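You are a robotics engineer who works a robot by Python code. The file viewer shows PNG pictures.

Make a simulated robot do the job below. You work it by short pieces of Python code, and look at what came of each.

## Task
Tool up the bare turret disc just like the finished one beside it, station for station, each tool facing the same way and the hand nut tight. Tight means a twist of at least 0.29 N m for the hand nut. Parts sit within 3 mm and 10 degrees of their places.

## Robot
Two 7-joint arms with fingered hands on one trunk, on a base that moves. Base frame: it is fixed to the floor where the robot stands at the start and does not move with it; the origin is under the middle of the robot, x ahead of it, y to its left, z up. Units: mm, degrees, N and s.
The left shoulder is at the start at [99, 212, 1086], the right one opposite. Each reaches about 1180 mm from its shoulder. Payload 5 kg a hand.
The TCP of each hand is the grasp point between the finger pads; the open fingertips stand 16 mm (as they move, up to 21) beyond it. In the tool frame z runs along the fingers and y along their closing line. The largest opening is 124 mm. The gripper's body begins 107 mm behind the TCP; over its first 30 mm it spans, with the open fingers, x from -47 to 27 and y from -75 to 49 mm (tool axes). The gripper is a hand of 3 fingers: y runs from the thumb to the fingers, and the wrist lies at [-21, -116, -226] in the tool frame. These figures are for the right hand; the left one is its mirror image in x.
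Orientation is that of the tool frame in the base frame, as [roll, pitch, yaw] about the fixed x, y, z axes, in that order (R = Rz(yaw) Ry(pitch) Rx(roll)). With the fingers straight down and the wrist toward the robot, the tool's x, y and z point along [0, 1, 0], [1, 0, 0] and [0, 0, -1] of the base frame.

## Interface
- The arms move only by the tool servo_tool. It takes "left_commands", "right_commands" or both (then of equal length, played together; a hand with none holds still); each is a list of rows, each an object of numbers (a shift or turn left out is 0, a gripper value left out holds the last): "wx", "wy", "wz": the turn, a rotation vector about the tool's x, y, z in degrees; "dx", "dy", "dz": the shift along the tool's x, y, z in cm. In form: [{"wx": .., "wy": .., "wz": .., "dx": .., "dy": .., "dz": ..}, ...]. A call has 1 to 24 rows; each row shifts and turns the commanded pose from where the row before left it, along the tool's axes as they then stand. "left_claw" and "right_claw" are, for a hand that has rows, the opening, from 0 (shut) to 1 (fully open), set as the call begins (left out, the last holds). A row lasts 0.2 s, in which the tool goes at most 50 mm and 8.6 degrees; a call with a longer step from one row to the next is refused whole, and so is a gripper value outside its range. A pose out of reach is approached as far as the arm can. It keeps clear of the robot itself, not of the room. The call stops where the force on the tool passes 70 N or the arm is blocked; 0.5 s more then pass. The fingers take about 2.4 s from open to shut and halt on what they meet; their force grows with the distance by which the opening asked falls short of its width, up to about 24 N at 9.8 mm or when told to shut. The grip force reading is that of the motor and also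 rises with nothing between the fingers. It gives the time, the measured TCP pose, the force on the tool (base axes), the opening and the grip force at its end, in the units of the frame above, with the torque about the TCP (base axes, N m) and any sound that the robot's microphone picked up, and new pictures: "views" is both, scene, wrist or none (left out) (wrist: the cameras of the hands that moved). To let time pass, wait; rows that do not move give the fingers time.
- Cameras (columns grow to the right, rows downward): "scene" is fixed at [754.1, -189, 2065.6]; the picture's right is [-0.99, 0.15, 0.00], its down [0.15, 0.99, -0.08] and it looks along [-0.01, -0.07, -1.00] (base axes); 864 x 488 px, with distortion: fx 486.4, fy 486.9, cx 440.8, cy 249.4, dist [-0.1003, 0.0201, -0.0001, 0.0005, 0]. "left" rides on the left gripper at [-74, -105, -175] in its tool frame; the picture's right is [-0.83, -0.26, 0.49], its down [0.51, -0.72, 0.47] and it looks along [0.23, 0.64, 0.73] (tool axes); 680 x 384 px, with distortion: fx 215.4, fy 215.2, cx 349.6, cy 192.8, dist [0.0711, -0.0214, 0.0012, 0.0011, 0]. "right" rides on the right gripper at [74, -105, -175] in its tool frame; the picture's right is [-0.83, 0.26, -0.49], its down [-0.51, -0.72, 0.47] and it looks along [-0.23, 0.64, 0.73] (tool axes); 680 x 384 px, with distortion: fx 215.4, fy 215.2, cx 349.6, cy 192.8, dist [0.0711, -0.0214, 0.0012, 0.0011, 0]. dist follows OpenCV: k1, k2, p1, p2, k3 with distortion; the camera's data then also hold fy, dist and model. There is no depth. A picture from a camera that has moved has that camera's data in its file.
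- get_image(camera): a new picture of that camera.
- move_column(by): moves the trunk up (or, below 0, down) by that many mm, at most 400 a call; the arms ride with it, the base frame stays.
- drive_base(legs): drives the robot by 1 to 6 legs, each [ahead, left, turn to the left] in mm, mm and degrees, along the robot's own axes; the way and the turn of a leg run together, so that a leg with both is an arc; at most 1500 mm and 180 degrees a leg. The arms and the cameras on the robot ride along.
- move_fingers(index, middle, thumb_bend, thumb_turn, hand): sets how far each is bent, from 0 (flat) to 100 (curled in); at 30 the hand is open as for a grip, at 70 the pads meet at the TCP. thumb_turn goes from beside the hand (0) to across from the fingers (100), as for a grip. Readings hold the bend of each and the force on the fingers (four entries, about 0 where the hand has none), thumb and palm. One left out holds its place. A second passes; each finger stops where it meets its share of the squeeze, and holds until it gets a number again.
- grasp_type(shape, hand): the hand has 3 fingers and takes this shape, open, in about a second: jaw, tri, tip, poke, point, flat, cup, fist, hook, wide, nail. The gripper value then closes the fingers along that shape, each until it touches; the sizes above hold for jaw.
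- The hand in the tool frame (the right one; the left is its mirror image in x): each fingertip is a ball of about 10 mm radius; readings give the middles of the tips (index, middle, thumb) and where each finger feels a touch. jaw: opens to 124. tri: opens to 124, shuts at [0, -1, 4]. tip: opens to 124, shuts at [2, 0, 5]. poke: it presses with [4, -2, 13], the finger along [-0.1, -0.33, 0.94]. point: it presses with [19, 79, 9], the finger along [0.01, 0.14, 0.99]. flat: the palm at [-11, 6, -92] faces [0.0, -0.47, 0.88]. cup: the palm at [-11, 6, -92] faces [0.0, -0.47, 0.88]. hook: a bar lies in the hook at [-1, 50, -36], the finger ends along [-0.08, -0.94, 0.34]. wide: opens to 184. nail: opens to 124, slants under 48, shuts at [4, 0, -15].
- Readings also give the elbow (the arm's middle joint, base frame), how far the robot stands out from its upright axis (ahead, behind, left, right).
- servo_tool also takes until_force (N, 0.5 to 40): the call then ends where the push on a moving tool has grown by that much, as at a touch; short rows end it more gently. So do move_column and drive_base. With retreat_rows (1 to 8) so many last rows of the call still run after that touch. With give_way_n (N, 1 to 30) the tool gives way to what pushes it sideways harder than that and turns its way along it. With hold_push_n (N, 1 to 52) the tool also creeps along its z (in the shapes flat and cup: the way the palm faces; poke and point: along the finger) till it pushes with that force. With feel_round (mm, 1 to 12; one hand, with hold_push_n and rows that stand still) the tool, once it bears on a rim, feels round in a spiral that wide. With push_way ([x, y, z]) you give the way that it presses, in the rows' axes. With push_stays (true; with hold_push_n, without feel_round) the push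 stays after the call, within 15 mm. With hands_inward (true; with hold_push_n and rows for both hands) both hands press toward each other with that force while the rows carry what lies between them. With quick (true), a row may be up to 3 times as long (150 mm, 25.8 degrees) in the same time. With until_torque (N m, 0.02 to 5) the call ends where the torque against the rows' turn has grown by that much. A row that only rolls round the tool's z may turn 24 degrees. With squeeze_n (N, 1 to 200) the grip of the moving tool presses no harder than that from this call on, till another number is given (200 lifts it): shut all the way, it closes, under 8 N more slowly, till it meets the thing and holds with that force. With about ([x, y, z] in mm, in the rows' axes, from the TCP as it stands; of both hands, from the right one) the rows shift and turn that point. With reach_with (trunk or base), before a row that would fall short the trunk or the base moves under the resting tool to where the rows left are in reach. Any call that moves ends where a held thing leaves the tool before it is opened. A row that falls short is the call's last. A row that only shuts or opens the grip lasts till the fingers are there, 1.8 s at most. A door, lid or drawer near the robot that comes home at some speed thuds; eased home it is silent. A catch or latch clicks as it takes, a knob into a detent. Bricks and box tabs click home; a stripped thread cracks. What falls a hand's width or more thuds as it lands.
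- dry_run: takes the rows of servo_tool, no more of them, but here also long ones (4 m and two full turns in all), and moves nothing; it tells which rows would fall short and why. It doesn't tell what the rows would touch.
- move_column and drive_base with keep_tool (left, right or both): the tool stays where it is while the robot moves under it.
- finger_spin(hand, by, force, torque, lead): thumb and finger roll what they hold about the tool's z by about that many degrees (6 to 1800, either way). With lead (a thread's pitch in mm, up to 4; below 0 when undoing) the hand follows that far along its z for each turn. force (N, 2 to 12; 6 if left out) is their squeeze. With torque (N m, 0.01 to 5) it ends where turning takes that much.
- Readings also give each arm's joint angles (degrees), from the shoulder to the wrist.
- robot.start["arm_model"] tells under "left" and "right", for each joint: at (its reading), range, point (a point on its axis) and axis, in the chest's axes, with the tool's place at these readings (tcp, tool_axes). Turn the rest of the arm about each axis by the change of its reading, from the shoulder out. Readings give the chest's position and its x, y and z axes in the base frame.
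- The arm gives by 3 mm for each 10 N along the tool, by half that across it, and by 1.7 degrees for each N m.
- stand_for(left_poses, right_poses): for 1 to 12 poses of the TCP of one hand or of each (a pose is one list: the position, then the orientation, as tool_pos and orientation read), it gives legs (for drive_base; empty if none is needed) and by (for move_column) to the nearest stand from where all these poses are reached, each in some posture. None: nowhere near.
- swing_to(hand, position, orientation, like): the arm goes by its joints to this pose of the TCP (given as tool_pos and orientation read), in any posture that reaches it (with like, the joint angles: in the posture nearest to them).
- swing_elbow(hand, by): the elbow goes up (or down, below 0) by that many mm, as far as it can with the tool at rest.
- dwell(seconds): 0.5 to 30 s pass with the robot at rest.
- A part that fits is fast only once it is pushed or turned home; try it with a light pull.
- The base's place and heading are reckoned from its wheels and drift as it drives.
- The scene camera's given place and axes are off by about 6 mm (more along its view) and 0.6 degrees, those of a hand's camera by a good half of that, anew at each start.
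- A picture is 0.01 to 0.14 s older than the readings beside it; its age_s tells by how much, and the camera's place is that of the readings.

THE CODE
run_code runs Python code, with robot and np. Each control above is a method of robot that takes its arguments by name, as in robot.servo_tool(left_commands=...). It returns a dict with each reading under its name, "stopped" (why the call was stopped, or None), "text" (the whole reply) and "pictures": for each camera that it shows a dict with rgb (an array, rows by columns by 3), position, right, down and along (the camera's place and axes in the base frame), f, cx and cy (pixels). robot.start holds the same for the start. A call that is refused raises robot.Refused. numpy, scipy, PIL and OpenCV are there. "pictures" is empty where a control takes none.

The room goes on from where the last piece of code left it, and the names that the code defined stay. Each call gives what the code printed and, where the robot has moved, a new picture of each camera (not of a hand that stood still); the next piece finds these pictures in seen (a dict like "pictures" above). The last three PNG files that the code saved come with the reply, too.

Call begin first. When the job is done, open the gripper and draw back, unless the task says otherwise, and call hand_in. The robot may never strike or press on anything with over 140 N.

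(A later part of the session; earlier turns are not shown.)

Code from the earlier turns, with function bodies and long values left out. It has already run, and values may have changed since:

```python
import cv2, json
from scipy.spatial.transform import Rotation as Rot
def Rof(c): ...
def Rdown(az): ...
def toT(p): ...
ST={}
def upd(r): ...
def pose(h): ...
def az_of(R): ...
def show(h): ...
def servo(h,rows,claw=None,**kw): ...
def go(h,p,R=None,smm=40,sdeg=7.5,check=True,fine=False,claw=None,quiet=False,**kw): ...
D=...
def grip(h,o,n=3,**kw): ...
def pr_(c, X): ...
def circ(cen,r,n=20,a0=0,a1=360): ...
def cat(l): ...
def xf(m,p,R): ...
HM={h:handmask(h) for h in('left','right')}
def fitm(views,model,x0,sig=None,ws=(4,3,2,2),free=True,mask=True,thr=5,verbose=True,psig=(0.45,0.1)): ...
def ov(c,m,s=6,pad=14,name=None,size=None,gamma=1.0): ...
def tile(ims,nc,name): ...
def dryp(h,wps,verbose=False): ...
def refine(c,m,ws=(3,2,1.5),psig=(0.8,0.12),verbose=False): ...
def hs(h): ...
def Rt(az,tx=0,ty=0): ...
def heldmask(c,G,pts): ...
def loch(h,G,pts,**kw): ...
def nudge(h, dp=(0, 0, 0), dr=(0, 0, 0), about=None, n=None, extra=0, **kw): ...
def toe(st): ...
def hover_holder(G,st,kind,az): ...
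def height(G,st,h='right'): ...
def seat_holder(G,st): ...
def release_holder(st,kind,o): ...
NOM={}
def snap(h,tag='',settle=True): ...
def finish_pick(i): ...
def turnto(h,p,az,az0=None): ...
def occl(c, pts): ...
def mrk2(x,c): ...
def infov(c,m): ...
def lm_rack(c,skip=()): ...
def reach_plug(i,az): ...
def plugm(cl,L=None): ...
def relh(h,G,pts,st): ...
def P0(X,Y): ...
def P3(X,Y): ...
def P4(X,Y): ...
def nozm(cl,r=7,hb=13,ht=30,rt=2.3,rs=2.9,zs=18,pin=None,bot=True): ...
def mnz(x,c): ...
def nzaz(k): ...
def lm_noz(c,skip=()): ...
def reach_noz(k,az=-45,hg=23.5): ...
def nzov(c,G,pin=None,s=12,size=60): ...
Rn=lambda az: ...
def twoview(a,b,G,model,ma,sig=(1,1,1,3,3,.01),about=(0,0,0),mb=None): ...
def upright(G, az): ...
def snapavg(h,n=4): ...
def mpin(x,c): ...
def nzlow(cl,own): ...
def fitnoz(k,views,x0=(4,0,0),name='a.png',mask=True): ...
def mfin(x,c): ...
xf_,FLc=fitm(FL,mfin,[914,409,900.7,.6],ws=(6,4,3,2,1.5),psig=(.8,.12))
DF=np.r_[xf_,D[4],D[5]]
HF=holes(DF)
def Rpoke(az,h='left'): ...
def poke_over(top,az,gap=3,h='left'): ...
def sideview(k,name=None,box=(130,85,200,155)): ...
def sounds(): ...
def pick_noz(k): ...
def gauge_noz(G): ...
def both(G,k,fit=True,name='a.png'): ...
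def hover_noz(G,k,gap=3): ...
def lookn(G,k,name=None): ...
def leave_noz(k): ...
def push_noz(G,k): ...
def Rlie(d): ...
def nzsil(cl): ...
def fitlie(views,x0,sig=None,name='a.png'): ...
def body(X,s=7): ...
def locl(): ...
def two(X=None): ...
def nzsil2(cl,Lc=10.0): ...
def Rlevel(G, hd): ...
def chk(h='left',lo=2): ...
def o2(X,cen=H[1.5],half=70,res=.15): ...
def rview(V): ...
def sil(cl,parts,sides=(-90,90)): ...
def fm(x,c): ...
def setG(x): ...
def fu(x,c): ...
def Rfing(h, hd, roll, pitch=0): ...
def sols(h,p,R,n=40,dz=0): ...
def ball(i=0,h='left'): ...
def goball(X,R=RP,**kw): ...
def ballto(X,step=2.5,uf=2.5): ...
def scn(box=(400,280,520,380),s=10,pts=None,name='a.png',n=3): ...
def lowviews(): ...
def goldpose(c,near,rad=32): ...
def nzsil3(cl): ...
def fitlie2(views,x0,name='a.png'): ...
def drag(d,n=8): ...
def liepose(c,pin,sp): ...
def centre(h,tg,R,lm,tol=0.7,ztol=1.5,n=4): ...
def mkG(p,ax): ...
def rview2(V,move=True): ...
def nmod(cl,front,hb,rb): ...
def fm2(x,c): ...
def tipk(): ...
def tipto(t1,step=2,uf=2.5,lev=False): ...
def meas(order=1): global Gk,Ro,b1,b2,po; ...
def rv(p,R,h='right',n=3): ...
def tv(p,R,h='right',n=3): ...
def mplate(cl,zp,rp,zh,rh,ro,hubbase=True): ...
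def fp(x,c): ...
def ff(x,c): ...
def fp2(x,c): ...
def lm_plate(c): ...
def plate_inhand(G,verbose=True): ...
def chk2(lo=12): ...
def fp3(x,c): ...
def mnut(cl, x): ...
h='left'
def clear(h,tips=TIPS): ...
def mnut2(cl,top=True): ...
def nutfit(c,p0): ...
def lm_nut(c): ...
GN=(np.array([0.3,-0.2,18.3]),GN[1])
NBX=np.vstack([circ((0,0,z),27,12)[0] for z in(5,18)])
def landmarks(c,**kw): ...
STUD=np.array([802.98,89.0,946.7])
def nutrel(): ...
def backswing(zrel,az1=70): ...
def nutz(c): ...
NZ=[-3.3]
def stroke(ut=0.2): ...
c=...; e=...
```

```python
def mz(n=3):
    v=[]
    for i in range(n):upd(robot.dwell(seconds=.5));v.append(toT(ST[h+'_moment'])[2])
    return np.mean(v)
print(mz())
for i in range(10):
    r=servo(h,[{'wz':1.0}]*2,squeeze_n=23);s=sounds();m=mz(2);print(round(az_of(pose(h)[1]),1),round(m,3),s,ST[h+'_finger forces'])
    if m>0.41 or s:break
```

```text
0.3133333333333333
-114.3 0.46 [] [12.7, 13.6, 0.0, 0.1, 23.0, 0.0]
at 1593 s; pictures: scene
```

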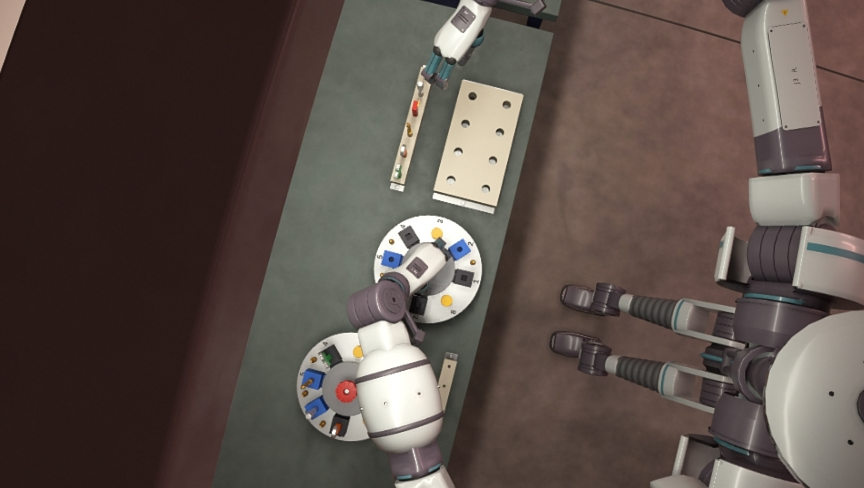

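```python
print('held',mz(3))
grip(h,0.5,n=5);print('free',mz(3),sounds());hs(h)
nudge(h,(0,0,50),n=6)
W=[rv((830,30,1010),Rt(-100,-10),'left'),rv((870,60,1000),Rt(-40,-20),'left'),rv((860,140,1010),Rt(10,-10),'left')]
def nutfull(views,cen):
    f=lambda x,c:cat([circ(x[:3],6.2,12),circ(x[:3],24.4,40)])
    x,_=fitm(views,f,np.r_[cen[:2],953.5],free=False,ws=(3,2,1.5));return x,f
x,f=nutfull(W,STUD);xF,_=nutfull(FLc,DF)
tile([ov(c,f(x,c),7,size=90,gamma=.7) for c in W]+[ov(c,f(xF,c),7,size=90,gamma=.7) for c in FLc[:3]],3,'a.png')
```

```text
held 0.49666666666666665
free 0.0 []
  fingers [0.0, 0.0, 0.0, 0.0, 0.0, 0.0] [[-13.5, 40.9, 4.8], [12.6, 41.3, 5.2], [0.3, -42.2, 4.4]] [[-10.8, 22.3, 5.4], [9.0, 23.1, 5.3], [-0.1, -25.0, 3.5]] | []
refine d [-0.48  0.71  0.34 -0.01 -0.09 -0.04] sd [0.18 0.17 0.2  0.09 0.09 0.06] (179, 0.2)
refine d [-0.86  0.62  0.32  0.04 -0.16 -0.03] sd [0.13 0.15 0.17 0.08 0.1  0.06] (168, 0.22)
refine d [ 1.03  0.82  0.27  0.08 -0.01  0.05] sd [0.21 0.17 0.24 0.09 0.1  0.07] (176, 0.18)
fit [802.78  89.33 954.48] sd [0.1  0.09 0.26] n 144 med|r| 0.46
fit [910.29 409.09 954.81] sd [0.1  0.09 0.22] n 260 med|r| 0.34
at 1607 s; pictures: scene, left, a.png
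```

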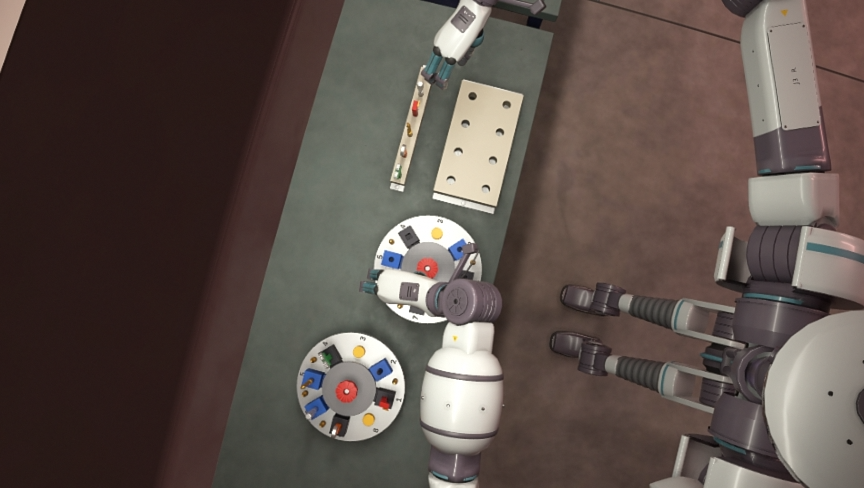

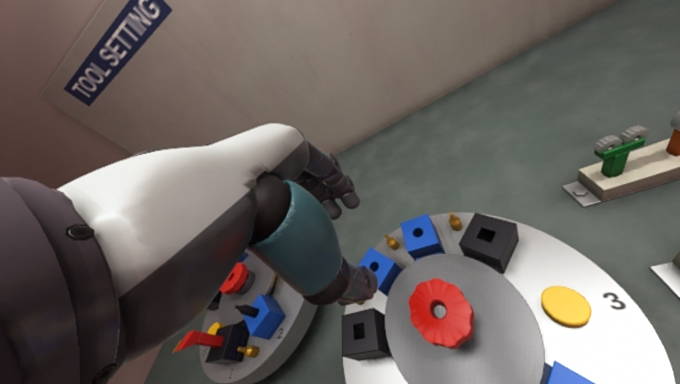

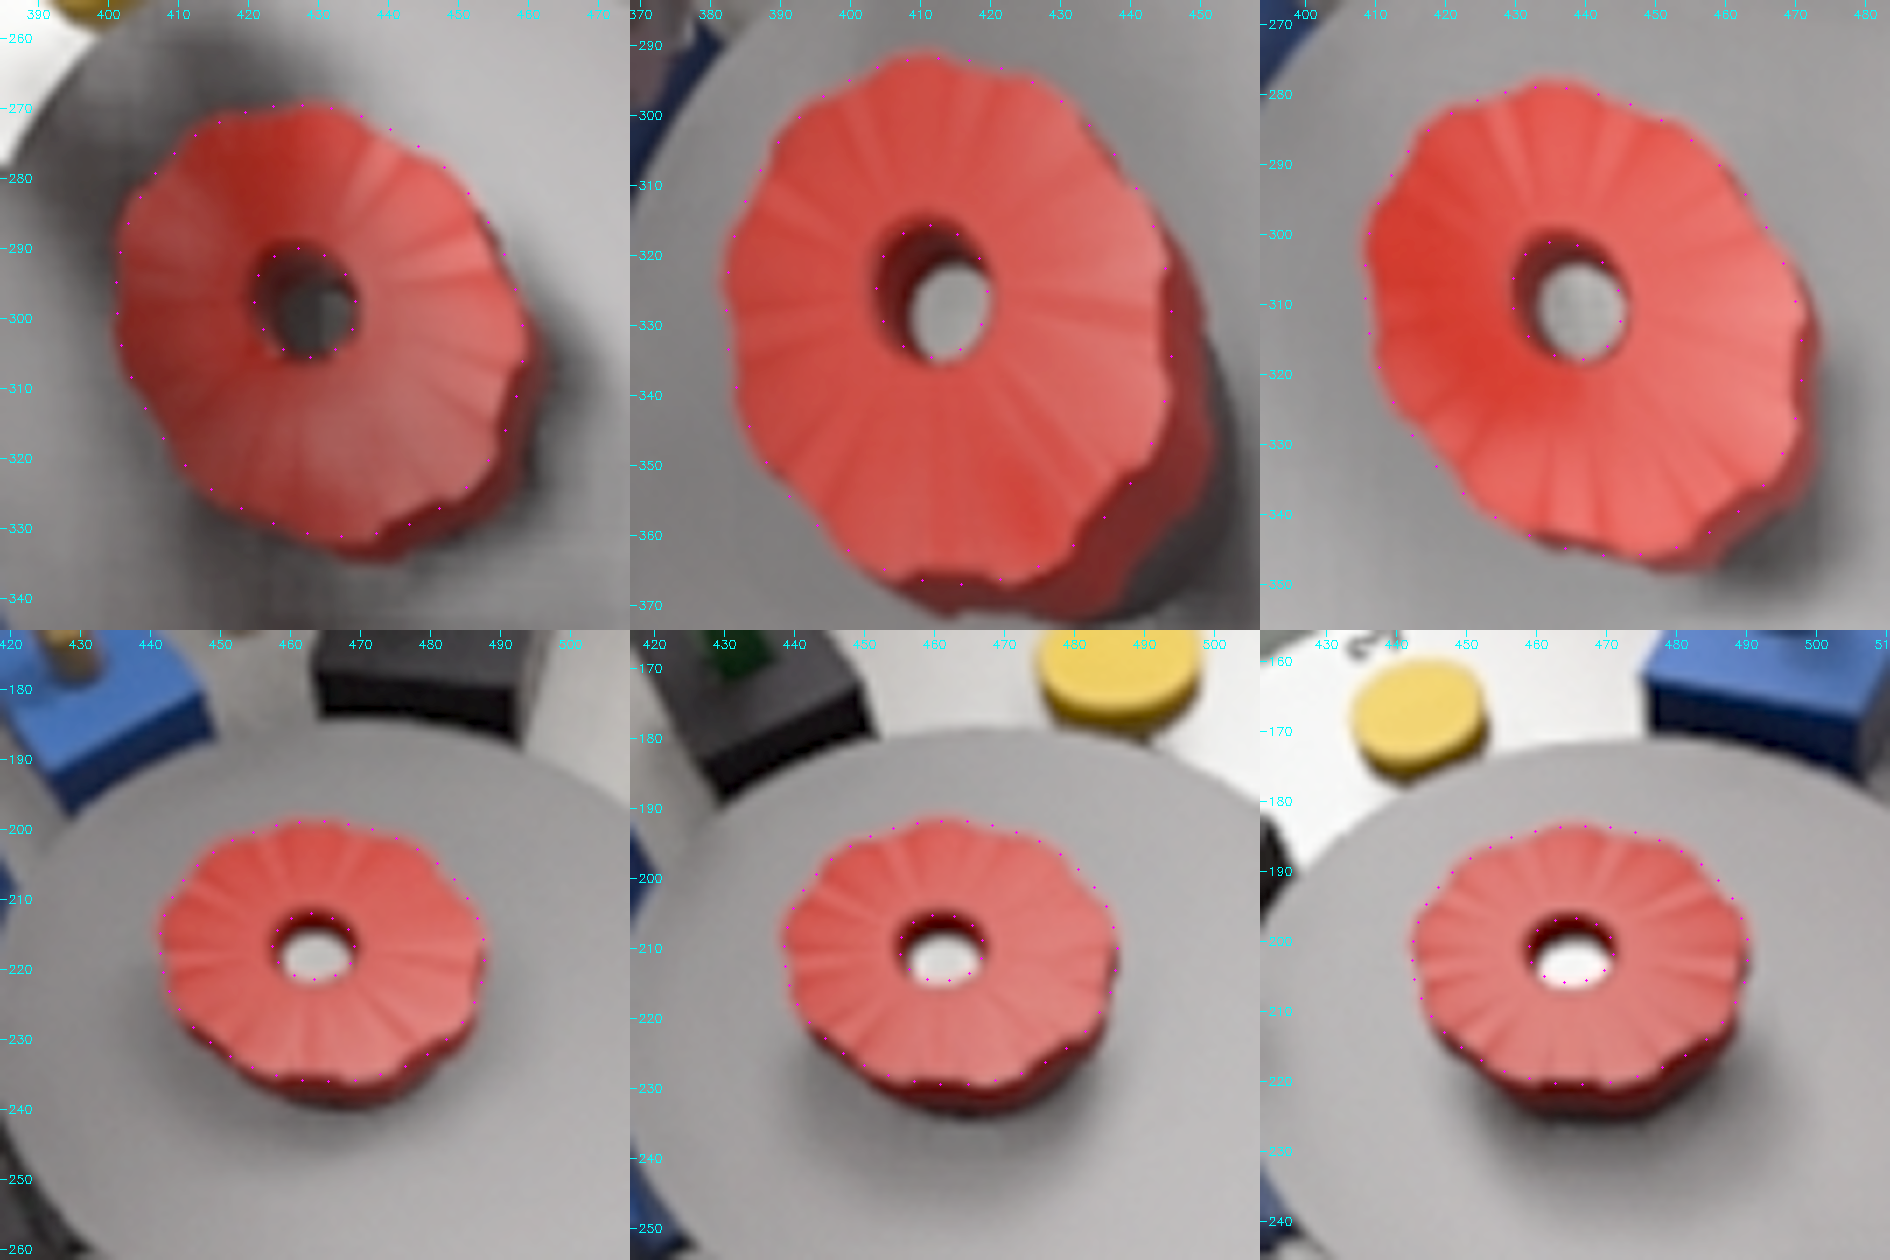

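```python
SPH=np.array([(12,25,5,13),(-13,25,5,13),(0,-26,4,15),(12,42,-12,14),(-13,42,-12,14),(12,62,-38,17),(-13,62,-38,17),(0,58,-68,28),(-3,50,-100,35),(0,-50,-25,17),(0,-55,-65,22),(0,-40,-110,35),(-10,-10,-130,50),(-21,-70,-185,45),(-21,-116,-226,68),(74,-105,-175,26),(30,-110,-200,20)],float)
RACKT={'green':(932,-120,918),'orange':(932,-174,928),'gold':(933,-229.5,949),'red':(937,-287,915),'ream':(937,-340,933),'cd':(941,-396,901)}
PLACED={}
def obstacles():
    o=[(D[0],D[1],130,901),(D[0],D[1],112,935),(D[0],D[1],26,955),(DF[0],DF[1],130,901),(DF[0],DF[1],112,935),(DF[0],DF[1],26,955)]
    o+=[(HF[k][0],HF[k][1],r,z) for k,r,z in((1,22,992),(2,8,962),(4,22,980),(5,8,1004),(6,9,992),(7,20,992))]
    o+=[(t[0],t[1],20 if n in('green','orange','red') else 8,t[2]) for n,t in RACKT.items()]+list(PLACED.values())
    return np.array(o,float)
def handgap(h,p,R,sph=None,ob=None):
    S=SPH if sph is None else sph;X=(S[:,:3]*[1 if h=='right' else -1,1,1])@R.T+p;o=obstacles() if ob is None else ob
    dr=np.hypot(X[:,None,0]-o[:,0],X[:,None,1]-o[:,1])-o[:,2];dz=X[:,None,2]-o[:,3]
    d=np.hypot(np.clip(dr,0,None),np.clip(dz,0,None))-S[:,3:4]
    return min(d.min(),(X[:,2]-S[:,3]-878).min(),(1290-X[:,0]-S[:,3]).min())
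def pathgap(h,p0,R0,p1,R1):
    rv_=Rot.from_matrix(R1@R0.T).as_rotvec();return min(handgap(h,p0+(p1-p0)*t,Rot.from_rotvec(rv_*t).as_matrix()@R0) for t in np.linspace(0,1,12))
CAM0={k:snap(k,settle=False) for k in('left','right')}
def camat(h,p,R):
    c=dict(CAM0[h]);p0,R0=c['pose'];Q=R@R0.T;c['position']=p+Q@(c['position']-p0)
    for k in('right','down','along'):c[k]=Q@c[k]
    return c
HMD={k:cv2.dilate(HM[k].astype(np.uint8),np.ones((21,21),np.uint8))>0 for k in HM}
def planview(h,X,hd,el,d,rad=25,azr=None,gap=22):
    X=np.array(X,float);C=X+d*np.array([np.cos(np.radians(el))*np.cos(np.radians(hd)),np.cos(np.radians(el))*np.sin(np.radians(hd)),np.sin(np.radians(el))]);out=[]
    sh=np.array([190,338 if h=='left' else -86,1290.]);s=1 if h=='right' else -1
    for az in(range(-160,71,10) if h=='left' else range(-80,161,10)) if azr is None else azr:
        for tx in(10,0,-10,-20,-30,-40,-50):
            for ty in(0,15*s,30*s):
                R=Rt(az,tx,ty);p=C-R@NOM[h][2];w=p+R@[-21*s,-116,-226]
                if w[2]<1075 or not 420<np.linalg.norm(w-sh)<890:continue
                c=camat(h,p,R);Y=(X-C)@Rof(c).T
                if Y[2]<0.55*d:continue
                uv=pr_(c,X+np.array([[0,0,rad],[0,0,-rad],[rad,0,0],[-rad,0,0],[0,rad,0],[0,-rad,0]]))
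                if (uv<8).any() or (uv>[672,376]).any() or HMD[h][uv[:,1].astype(int),uv[:,0].astype(int)].any():continue
                g=handgap(h,p,R)
                if g<gap:continue
                out.append((abs(tx)/30+abs(ty)/25+abs(az-s*45)/90-min(g,50)/40,az,tx,ty,p,round(g)))
    return sorted(out,key=lambda o:o[0])
for name,X,hd,el,d in(('green',np.r_[HF[4][:2],960],45,35,140),('green',np.r_[HF[4][:2],960],135,45,140),('green',np.r_[HF[4][:2],965],90,88,130),('orange',np.r_[HF[7][:2],965],180,30,140),('orange',np.r_[HF[7][:2],965],90,40,140),('orange',np.r_[HF[7][:2],975],90,88,120),('red',np.r_[HF[1][:2],965],90,30,140),('red',np.r_[HF[1][:2],975],90,88,120),('gold',np.r_[HF[5][:2],985],90,88,110),('ream',np.r_[HF[6][:2],985],90,88,110)):
    o=planview('left',X,hd,el,d);print(name,hd,el,len(o),[(a[1:4],a[4].round(0).tolist(),a[5]) for a in o[:1]])
```

```text
green 45 35 0 []
green 135 45 0 []
green 90 88 0 []
orange 180 30 0 []
orange 90 40 1 [((-70, -40, 0), [1045.0, 449.0, 989.0], 25)]
orange 90 88 0 []
red 90 30 0 []
red 90 88 0 []
gold 90 88 0 []
ream 90 88 0 []
at 1607 s; pictures: none, as the robot has not moved
```

```python
def planview(h,X,hd,el,ds=(130,160,190,220,260),rad=22,gap=22):
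    X=np.array(X,float);sh=np.array([190,338 if h=='left' else -86,1290.]);s=1 if h=='right' else -1;ob=obstacles()
    box=np.array([[0,0,rad],[0,0,-rad],[rad,0,0],[-rad,0,0],[0,rad,0],[0,-rad,0]])
    for d in ds:
        C=X+d*np.array([np.cos(np.radians(el))*np.cos(np.radians(hd)),np.cos(np.radians(el))*np.sin(np.radians(hd)),np.sin(np.radians(el))]);out=[]
        for az in(range(-160,71,10) if h=='left' else range(-80,161,10)):
            for tx in(20,10,0,-10,-20,-30,-40,-50):
                for ty in(0,15,-15,30,-30):
                    R=Rt(az,tx,ty);p=C-R@NOM[h][2];w=p+R@[-21*s,-116,-226]
                    if w[2]<1075 or not 440<np.linalg.norm(w-sh)<890:continue
                    c=camat(h,p,R);Y=(X-C)@Rof(c).T
                    if Y[2]<0.55*d:continue
                    uv=pr_(c,X+box)
                    if (uv<8).any() or (uv>[672,376]).any() or HMD[h][uv[:,1].astype(int),uv[:,0].astype(int)].any():continue
                    g=handgap(h,p,R,ob=ob)
                    if g<gap:continue
                    out.append((abs(tx)/30+abs(ty)/25+abs(az-s*45)/90-min(g,50)/40,az,tx,ty,p,round(g),d))
        if out:return sorted(out,key=lambda o:o[0])
    return []
REQ=[('green',np.r_[HF[4][:2],960],45,40),('green',np.r_[HF[4][:2],960],135,45),('green',np.r_[HF[4][:2],965],135,78),('orange',np.r_[HF[7][:2],965],180,35),('orange',np.r_[HF[7][:2],965],90,45),('orange',np.r_[HF[7][:2],975],90,78),('red',np.r_[HF[1][:2],965],90,35),('red',np.r_[HF[1][:2],975],170,75),('gold',np.r_[HF[5][:2],985],160,80),('ream',np.r_[HF[6][:2],985],160,80)]
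PLAN=[]
for name,X,hd,el in REQ:
    o=planview('left',X,hd,el);PLAN.append(o);print(name,hd,el,len(o),[(a[1:4],a[4].round(0).tolist(),a[5:]) for a in o[:1]])
```

```text
green 45 40 0 []
green 135 45 11 [((-40, -20, 30), [1112.0, 425.0, 982.0], (25, 130))]
green 135 78 41 [((-60, 0, 15), [1108.0, 335.0, 943.0], (44, 130))]
orange 180 35 37 [((10, -30, 0), [965.0, 601.0, 941.0], (31, 130))]
orange 90 45 6 [((-60, -20, 0), [1053.0, 490.0, 929.0], (23, 130))]
orange 90 78 8 [((-30, 0, 0), [1037.0, 536.0, 928.0], (31, 130))]
red 90 35 7 [((-100, -50, 15), [889.0, 309.0, 1029.0], (32, 130))]
red 170 75 4 [((50, 0, 0), [799.0, 542.0, 926.0], (29, 130))]
gold 160 80 67 [((-50, 0, 0), [1101.0, 386.0, 939.0], (39, 130))]
ream 160 80 74 [((-30, 0, 0), [1078.0, 492.0, 939.0], (41, 130))]
at 1607 s; pictures: none, as the robot has not moved
```

```python
def azR(R):return az_of(R)
def transit(h,p,R,zs=1070,az0=None,az1=None):
    p0,R0=pose(h);p=np.array(p,float)
    if np.isscalar(R):R=Rdown(R)
    ang=np.degrees(np.linalg.norm(Rot.from_matrix(R@R0.T).as_rotvec()))
    if ang<100 and pathgap(h,p0,R0,p,R)>min(22,handgap(h,p0,R0)-1,handgap(h,p,R)-1):wps=[(p,R)]
    else:
        a=np.r_[p0[:2],max(zs,p0[2])];b=np.r_[p[:2],max(zs,p[2])];a0,a1=az_of(R0),az_of(R)
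        if h=='left':a0,a1=[x-360 if x>130 else x for x in(a0,a1)]
        else:a0,a1=[x+360 if x<-130 else x for x in(a0,a1)]
        wps=[(a,R0)]+([((a+b)/2,Rdown((a0+a1)/2))] if ang>100 else [])+[(b,R),(p,R)]
    q,Q=p0,R0
    for w,Wr in wps:
        g=pathgap(h,q,Q,w,Wr);assert g>min(12,handgap(h,p0,R0)-1,handgap(h,p,R)-1),('gap',g,w);q,Q=w,Wr
    t=dryp(h,wps)
    if not t.startswith('every'):raise RuntimeError(t)
    for w,Wr in wps:
        r=go(h,w,Wr,smm=25,sdeg=7,quiet=True,check=False);assert not r['stopped'],r['stopped']
        assert toT(ST[h+'_elbow'])[2]>1130,'elbow low'
def goview(h,plan,X):
    for o in plan[:6]:
        try:transit(h,o[4],Rt(*o[1:4]))
        except RuntimeError as ex:print('  skip',str(ex)[:90]);continue
        clear(h);c=snapavg(h,3);c['X']=np.array(X);return c
def crop3(c,X=None,rad=38,px=640,gamma=.7,m=None):
    # a picture re-aimed at X, upright, without the lens' stretch
    X=c['X'] if X is None else np.array(X,float);z=X-c['position'];d=np.linalg.norm(z);z/=d
    xr=np.cross(z,[0,0,1.]) if abs(z[2])<.94 else np.cross(z,[1.,0,0]);xr/=np.linalg.norm(xr);yd=np.cross(z,xr)
    g=np.linspace(-rad,rad,px);P=X+g[None,:,None]*xr+g[:,None,None]*yd
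    uv=pr_(c,P.reshape(-1,3)).reshape(px,px,2).astype(np.float32);im=cv2.remap(c['rgb'],uv[...,0],uv[...,1],cv2.INTER_CUBIC)
    im=np.ascontiguousarray((255*(im/255.)**gamma).astype(np.uint8))
    if m is not None:
        Y=(m[0] if isinstance(m,tuple) else np.atleast_2d(m))-c['position'];Y=Y/(Y@z)[:,None]*d
        for a,b in zip(Y@xr,Y@yd):cv2.circle(im,(int(round((a+rad)/(2*rad)*(px-1))),int(round((b+rad)/(2*rad)*(px-1)))),1,(255,0,255),-1)
    cv2.putText(im,'%d from hd %d el %d d %d'%(c['id'],np.degrees(np.arctan2(-z[1],-z[0])),np.degrees(np.arcsin(-z[2])),d),(5,15),0,.5,(0,255,255),1);return im
grip('left',0.25,n=5)
FV={}
for i in(2,1,8,9,5,4):
    FV[i]=goview('left',PLAN[i],REQ[i][1])
tile([crop3(c) for c in FV.values() if c],3,'a.png')
```

```text
clear: forearm 169.0 hand 107.0 cam 108.0
   clear: forearm 134.0 hand 71.0 cam 95.0
   clear: forearm 177.0 hand 99.0 cam 116.0
   clear: forearm 189.0 hand 104.0 cam 120.0
   clear: forearm 193.0 hand 95.0 cam 103.0
   clear: forearm 194.0 hand 88.0 cam 109.0
at 1626 s; pictures: scene, left, a.png
```

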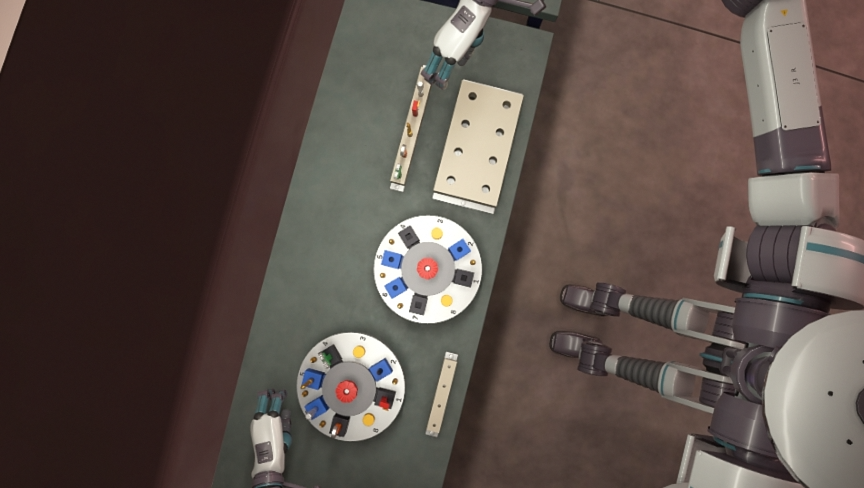

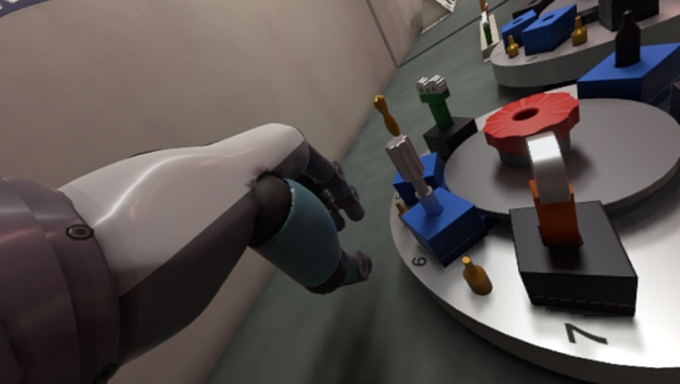

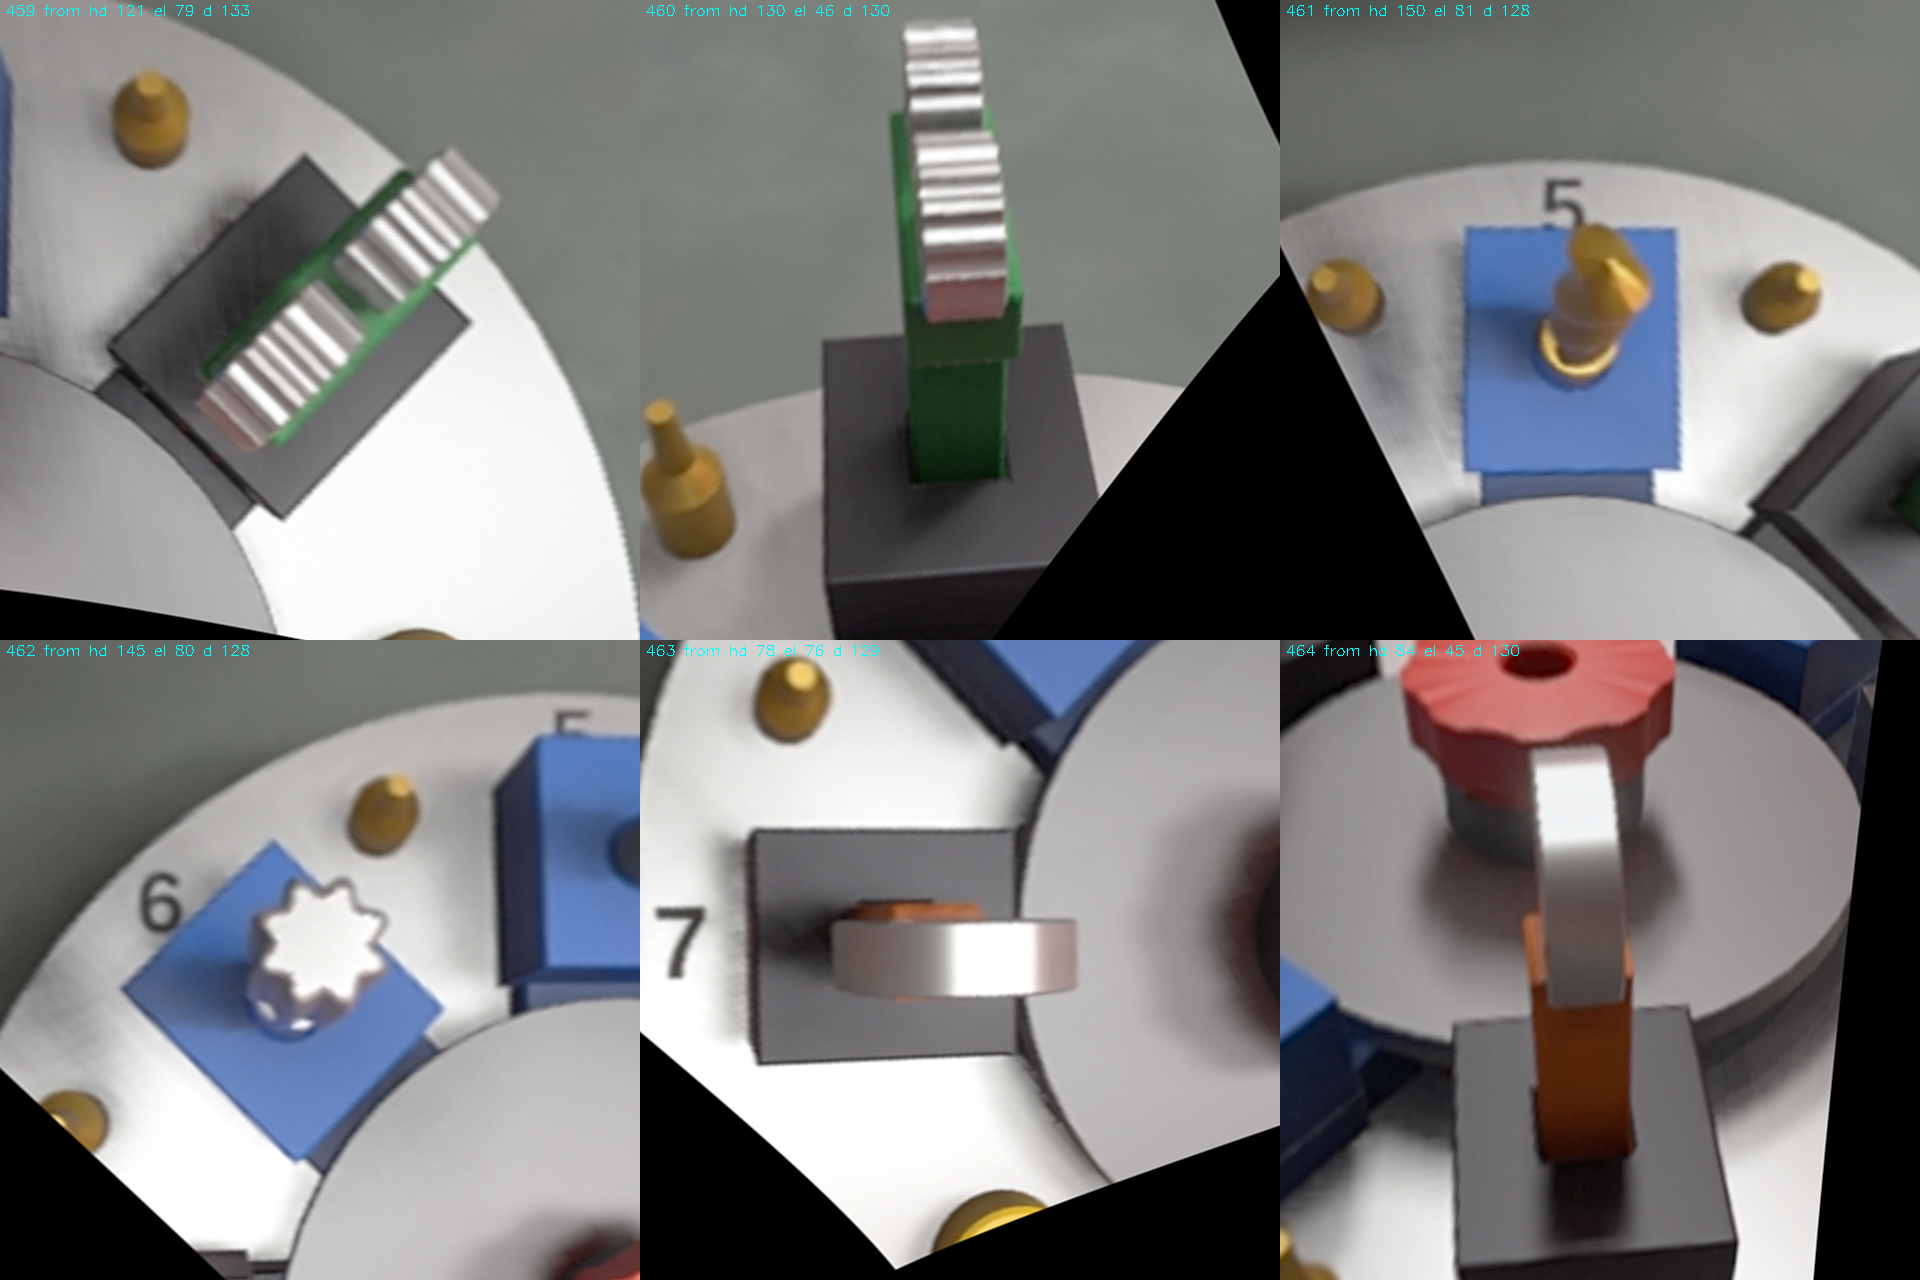

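```python
REQ+=[('green',np.r_[HF[4][:2],960],225,35),('cd',np.r_[HF[2][:2],950],170,70)]
for i in(10,11):PLAN.append(planview('left',*REQ[i][1:]));print(len(PLAN[i]))
for i in(3,7,6,11,10):
    FV[i]=goview('left',PLAN[i],REQ[i][1])
tile([crop3(FV[i]) for i in(3,7,6,11,10) if FV[i]],3,'a.png')
```

```text
1
4
   clear: forearm 198.0 hand 94.0 cam 101.0
   clear: forearm 203.0 hand 126.0 cam 115.0
Traceback (most recent call last):
  File "code190", line 5, in <module>
    FV[i]=goview('left',PLAN[i],REQ[i][1])
          ~~~~~~^^^^^^^^^^^^^^^^^^^^^^^^^^
  File "code189", line 23, in goview
    try:transit(h,o[4],Rt(*o[1:4]))
        ~~~~~~~^^^^^^^^^^^^^^^^^^^^
  File "code189", line 20, in transit
    assert toT(ST[h+'_elbow'])[2]>1130,'elbow low'
           ^^^^^^^^^^^^^^^^^^^^^^^^^^^
AssertionError: elbow low
at 1644 s; pictures: scene, left
```

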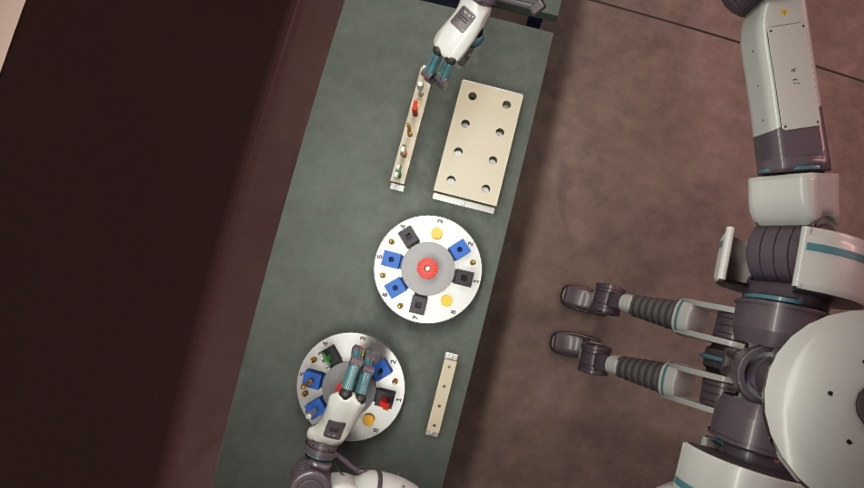

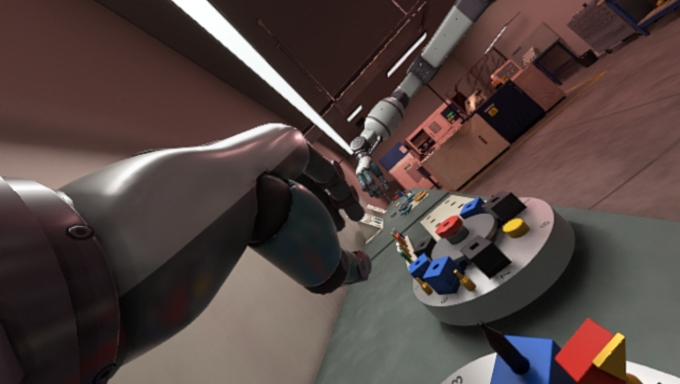

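```python
show('left');clear('left');c=snapavg('left',3);c['X']=REQ[6][1];FV[6]=c
tile([crop3(FV[i]) for i in(3,7,6) if FV[i]]+[crop3(FV[3],REQ[0][1]),crop3(FV[7],REQ[11][1]),crop3(FV[6],REQ[11][1])],3,'a.png')
```

```text
left p=[ 889.7  309.  1071. ] az=-109.1 z=[ 0.09 -0.79 -0.61] F=[0.4 0.4 0.4] M=[ 0.03 -0.03 -0.02] open=29.7 gf=0.0 elbow=[ 483.  625. 1042.] q=[69, 38, -30, 74, 135, -82, -88] t=1644.2 stop=None
   clear: forearm 136.0 hand 120.0 cam 114.0
at 1645 s; pictures: scene, a.png
```

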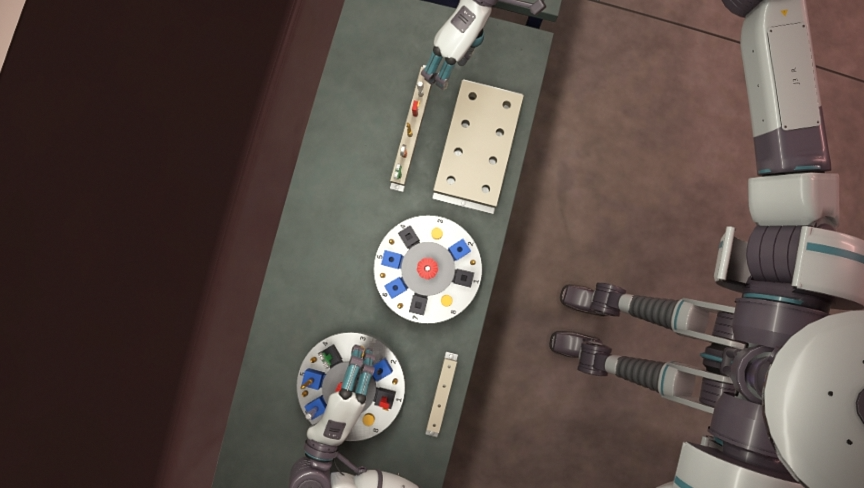

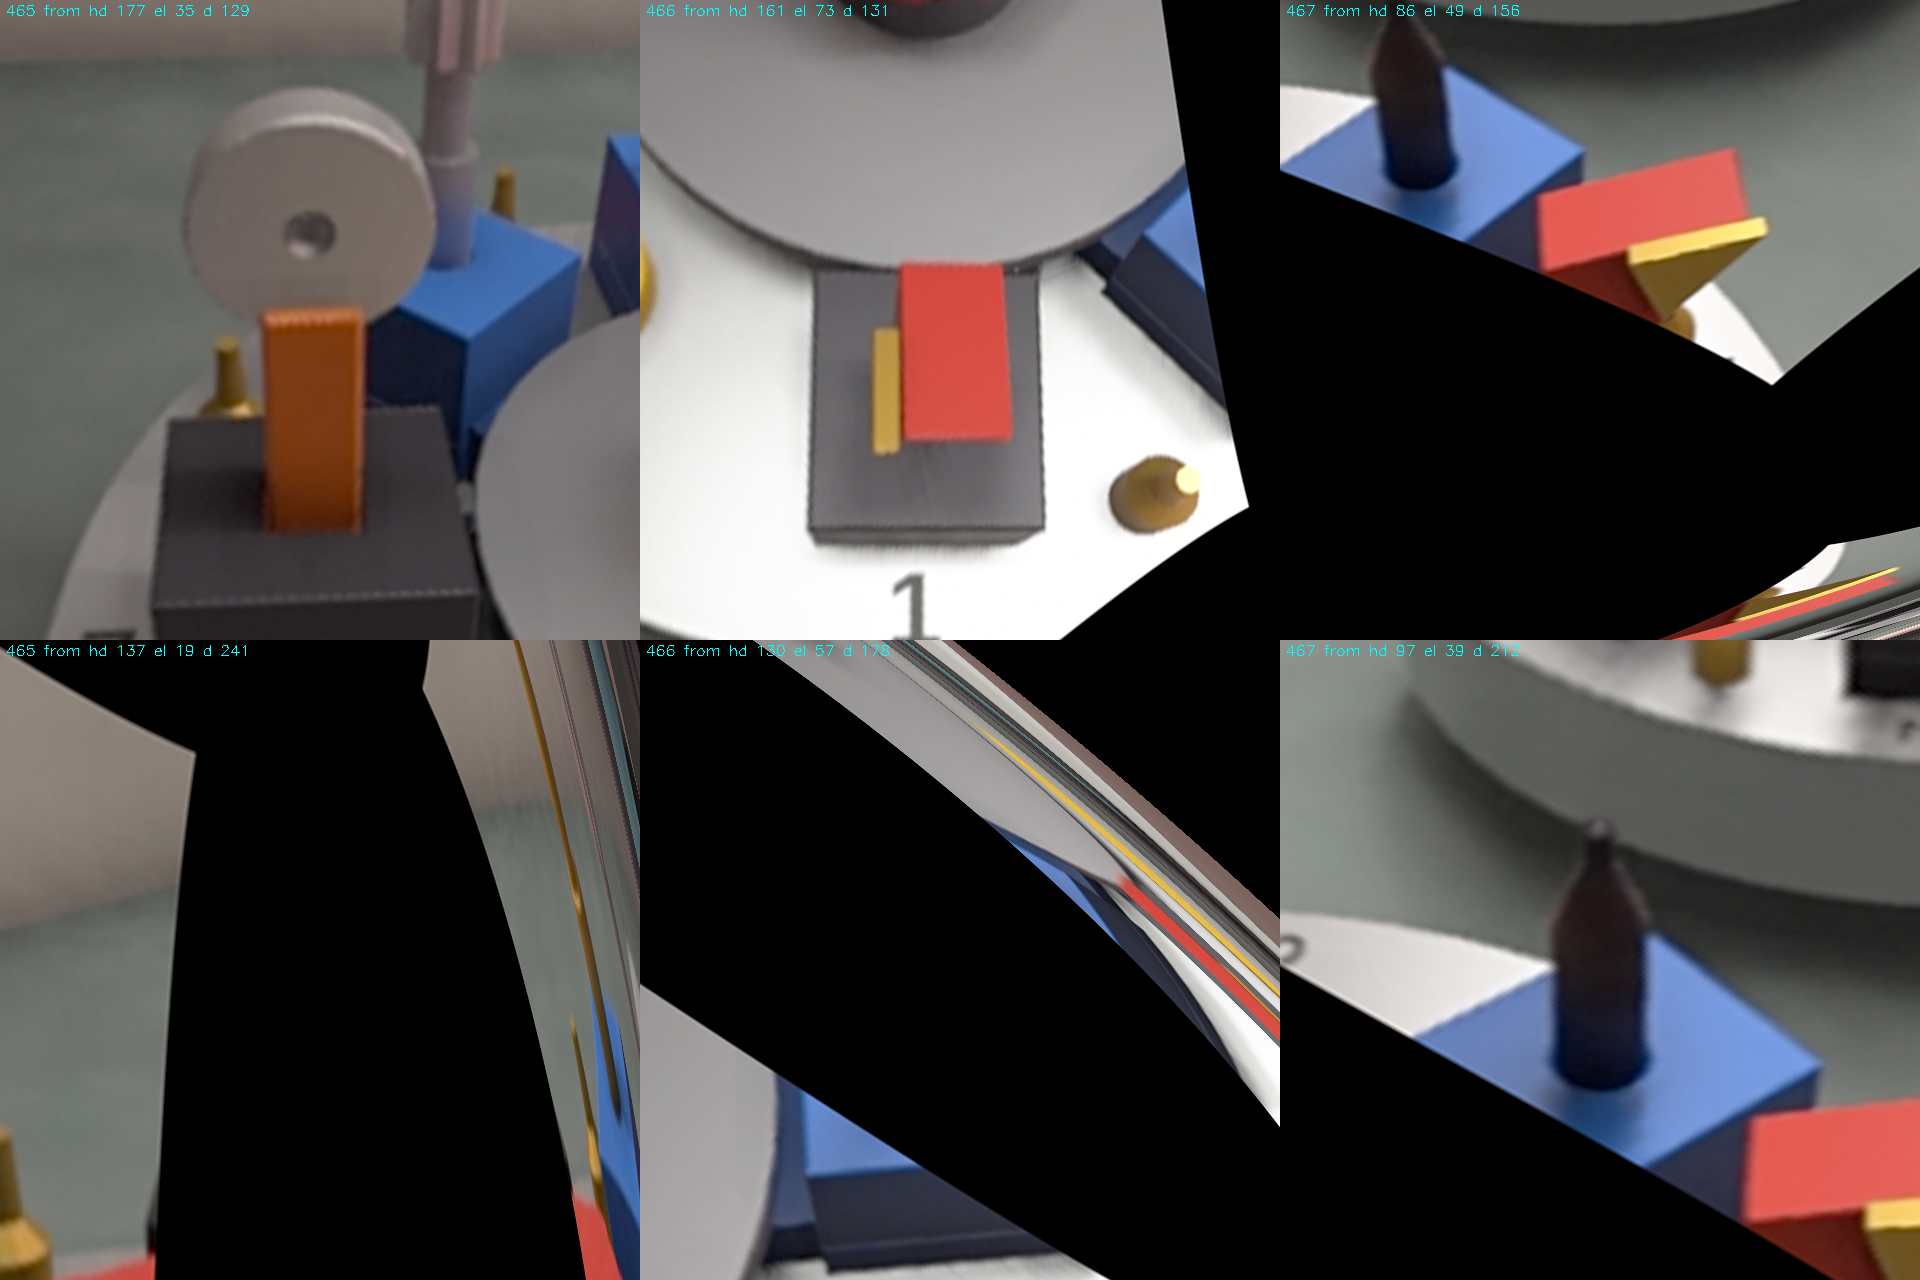

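```python
go('left',(880,330,1110),-80,smm=20,sdeg=6);
upd(robot.swing_elbow(hand='left',by=250));show('left')
print([(a[1:4],a[4].round(0).tolist(),a[5:]) for a in PLAN[10]])
o=planview('left',REQ[10][1],225,38,ds=(160,190,220),gap=30);print([(a[1:4],a[4].round(0).tolist(),a[5:]) for a in o[:3]])
FV[10]=goview('left',o,REQ[10][1])
tile([crop3(FV[10]),crop3(FV[10],np.r_[HF[5][:2],970]),crop3(FV[10],np.r_[HF[6][:2],970])],3,'a.png')
```

```text
left p=[ 879.5  328.3 1110.4] az=-80.1 z=[-0.  0. -1.] F=[-0.4  0.  -0.5] M=[-0.02  0.01 -0.02] open=29.7 gf=0.0 elbow=[ 524.  662. 1182.] q=[92, 45, -53, 90, 99, -83, -41] t=1647.7 stop=None
left p=[ 879.6  328.5 1110.2] az=-80.1 z=[ 0.  0. -1.] F=[ 0.7 -1.  -0.2] M=[ 0.    0.02 -0.02] open=29.7 gf=0.0 elbow=[ 507.  664. 1430.] q=[136, 46, -123, 89, 140, -53, -60] t=1650.5 stop=None
[((30, -50, 30), [993.0, 466.0, 1052.0], (24, 130))]
[((30, -50, 30), [979.0, 452.0, 1076.0], (49, 160))]
   clear: forearm 182.0 hand 134.0 cam 142.0
at 1658 s; pictures: scene, left, a.png
```

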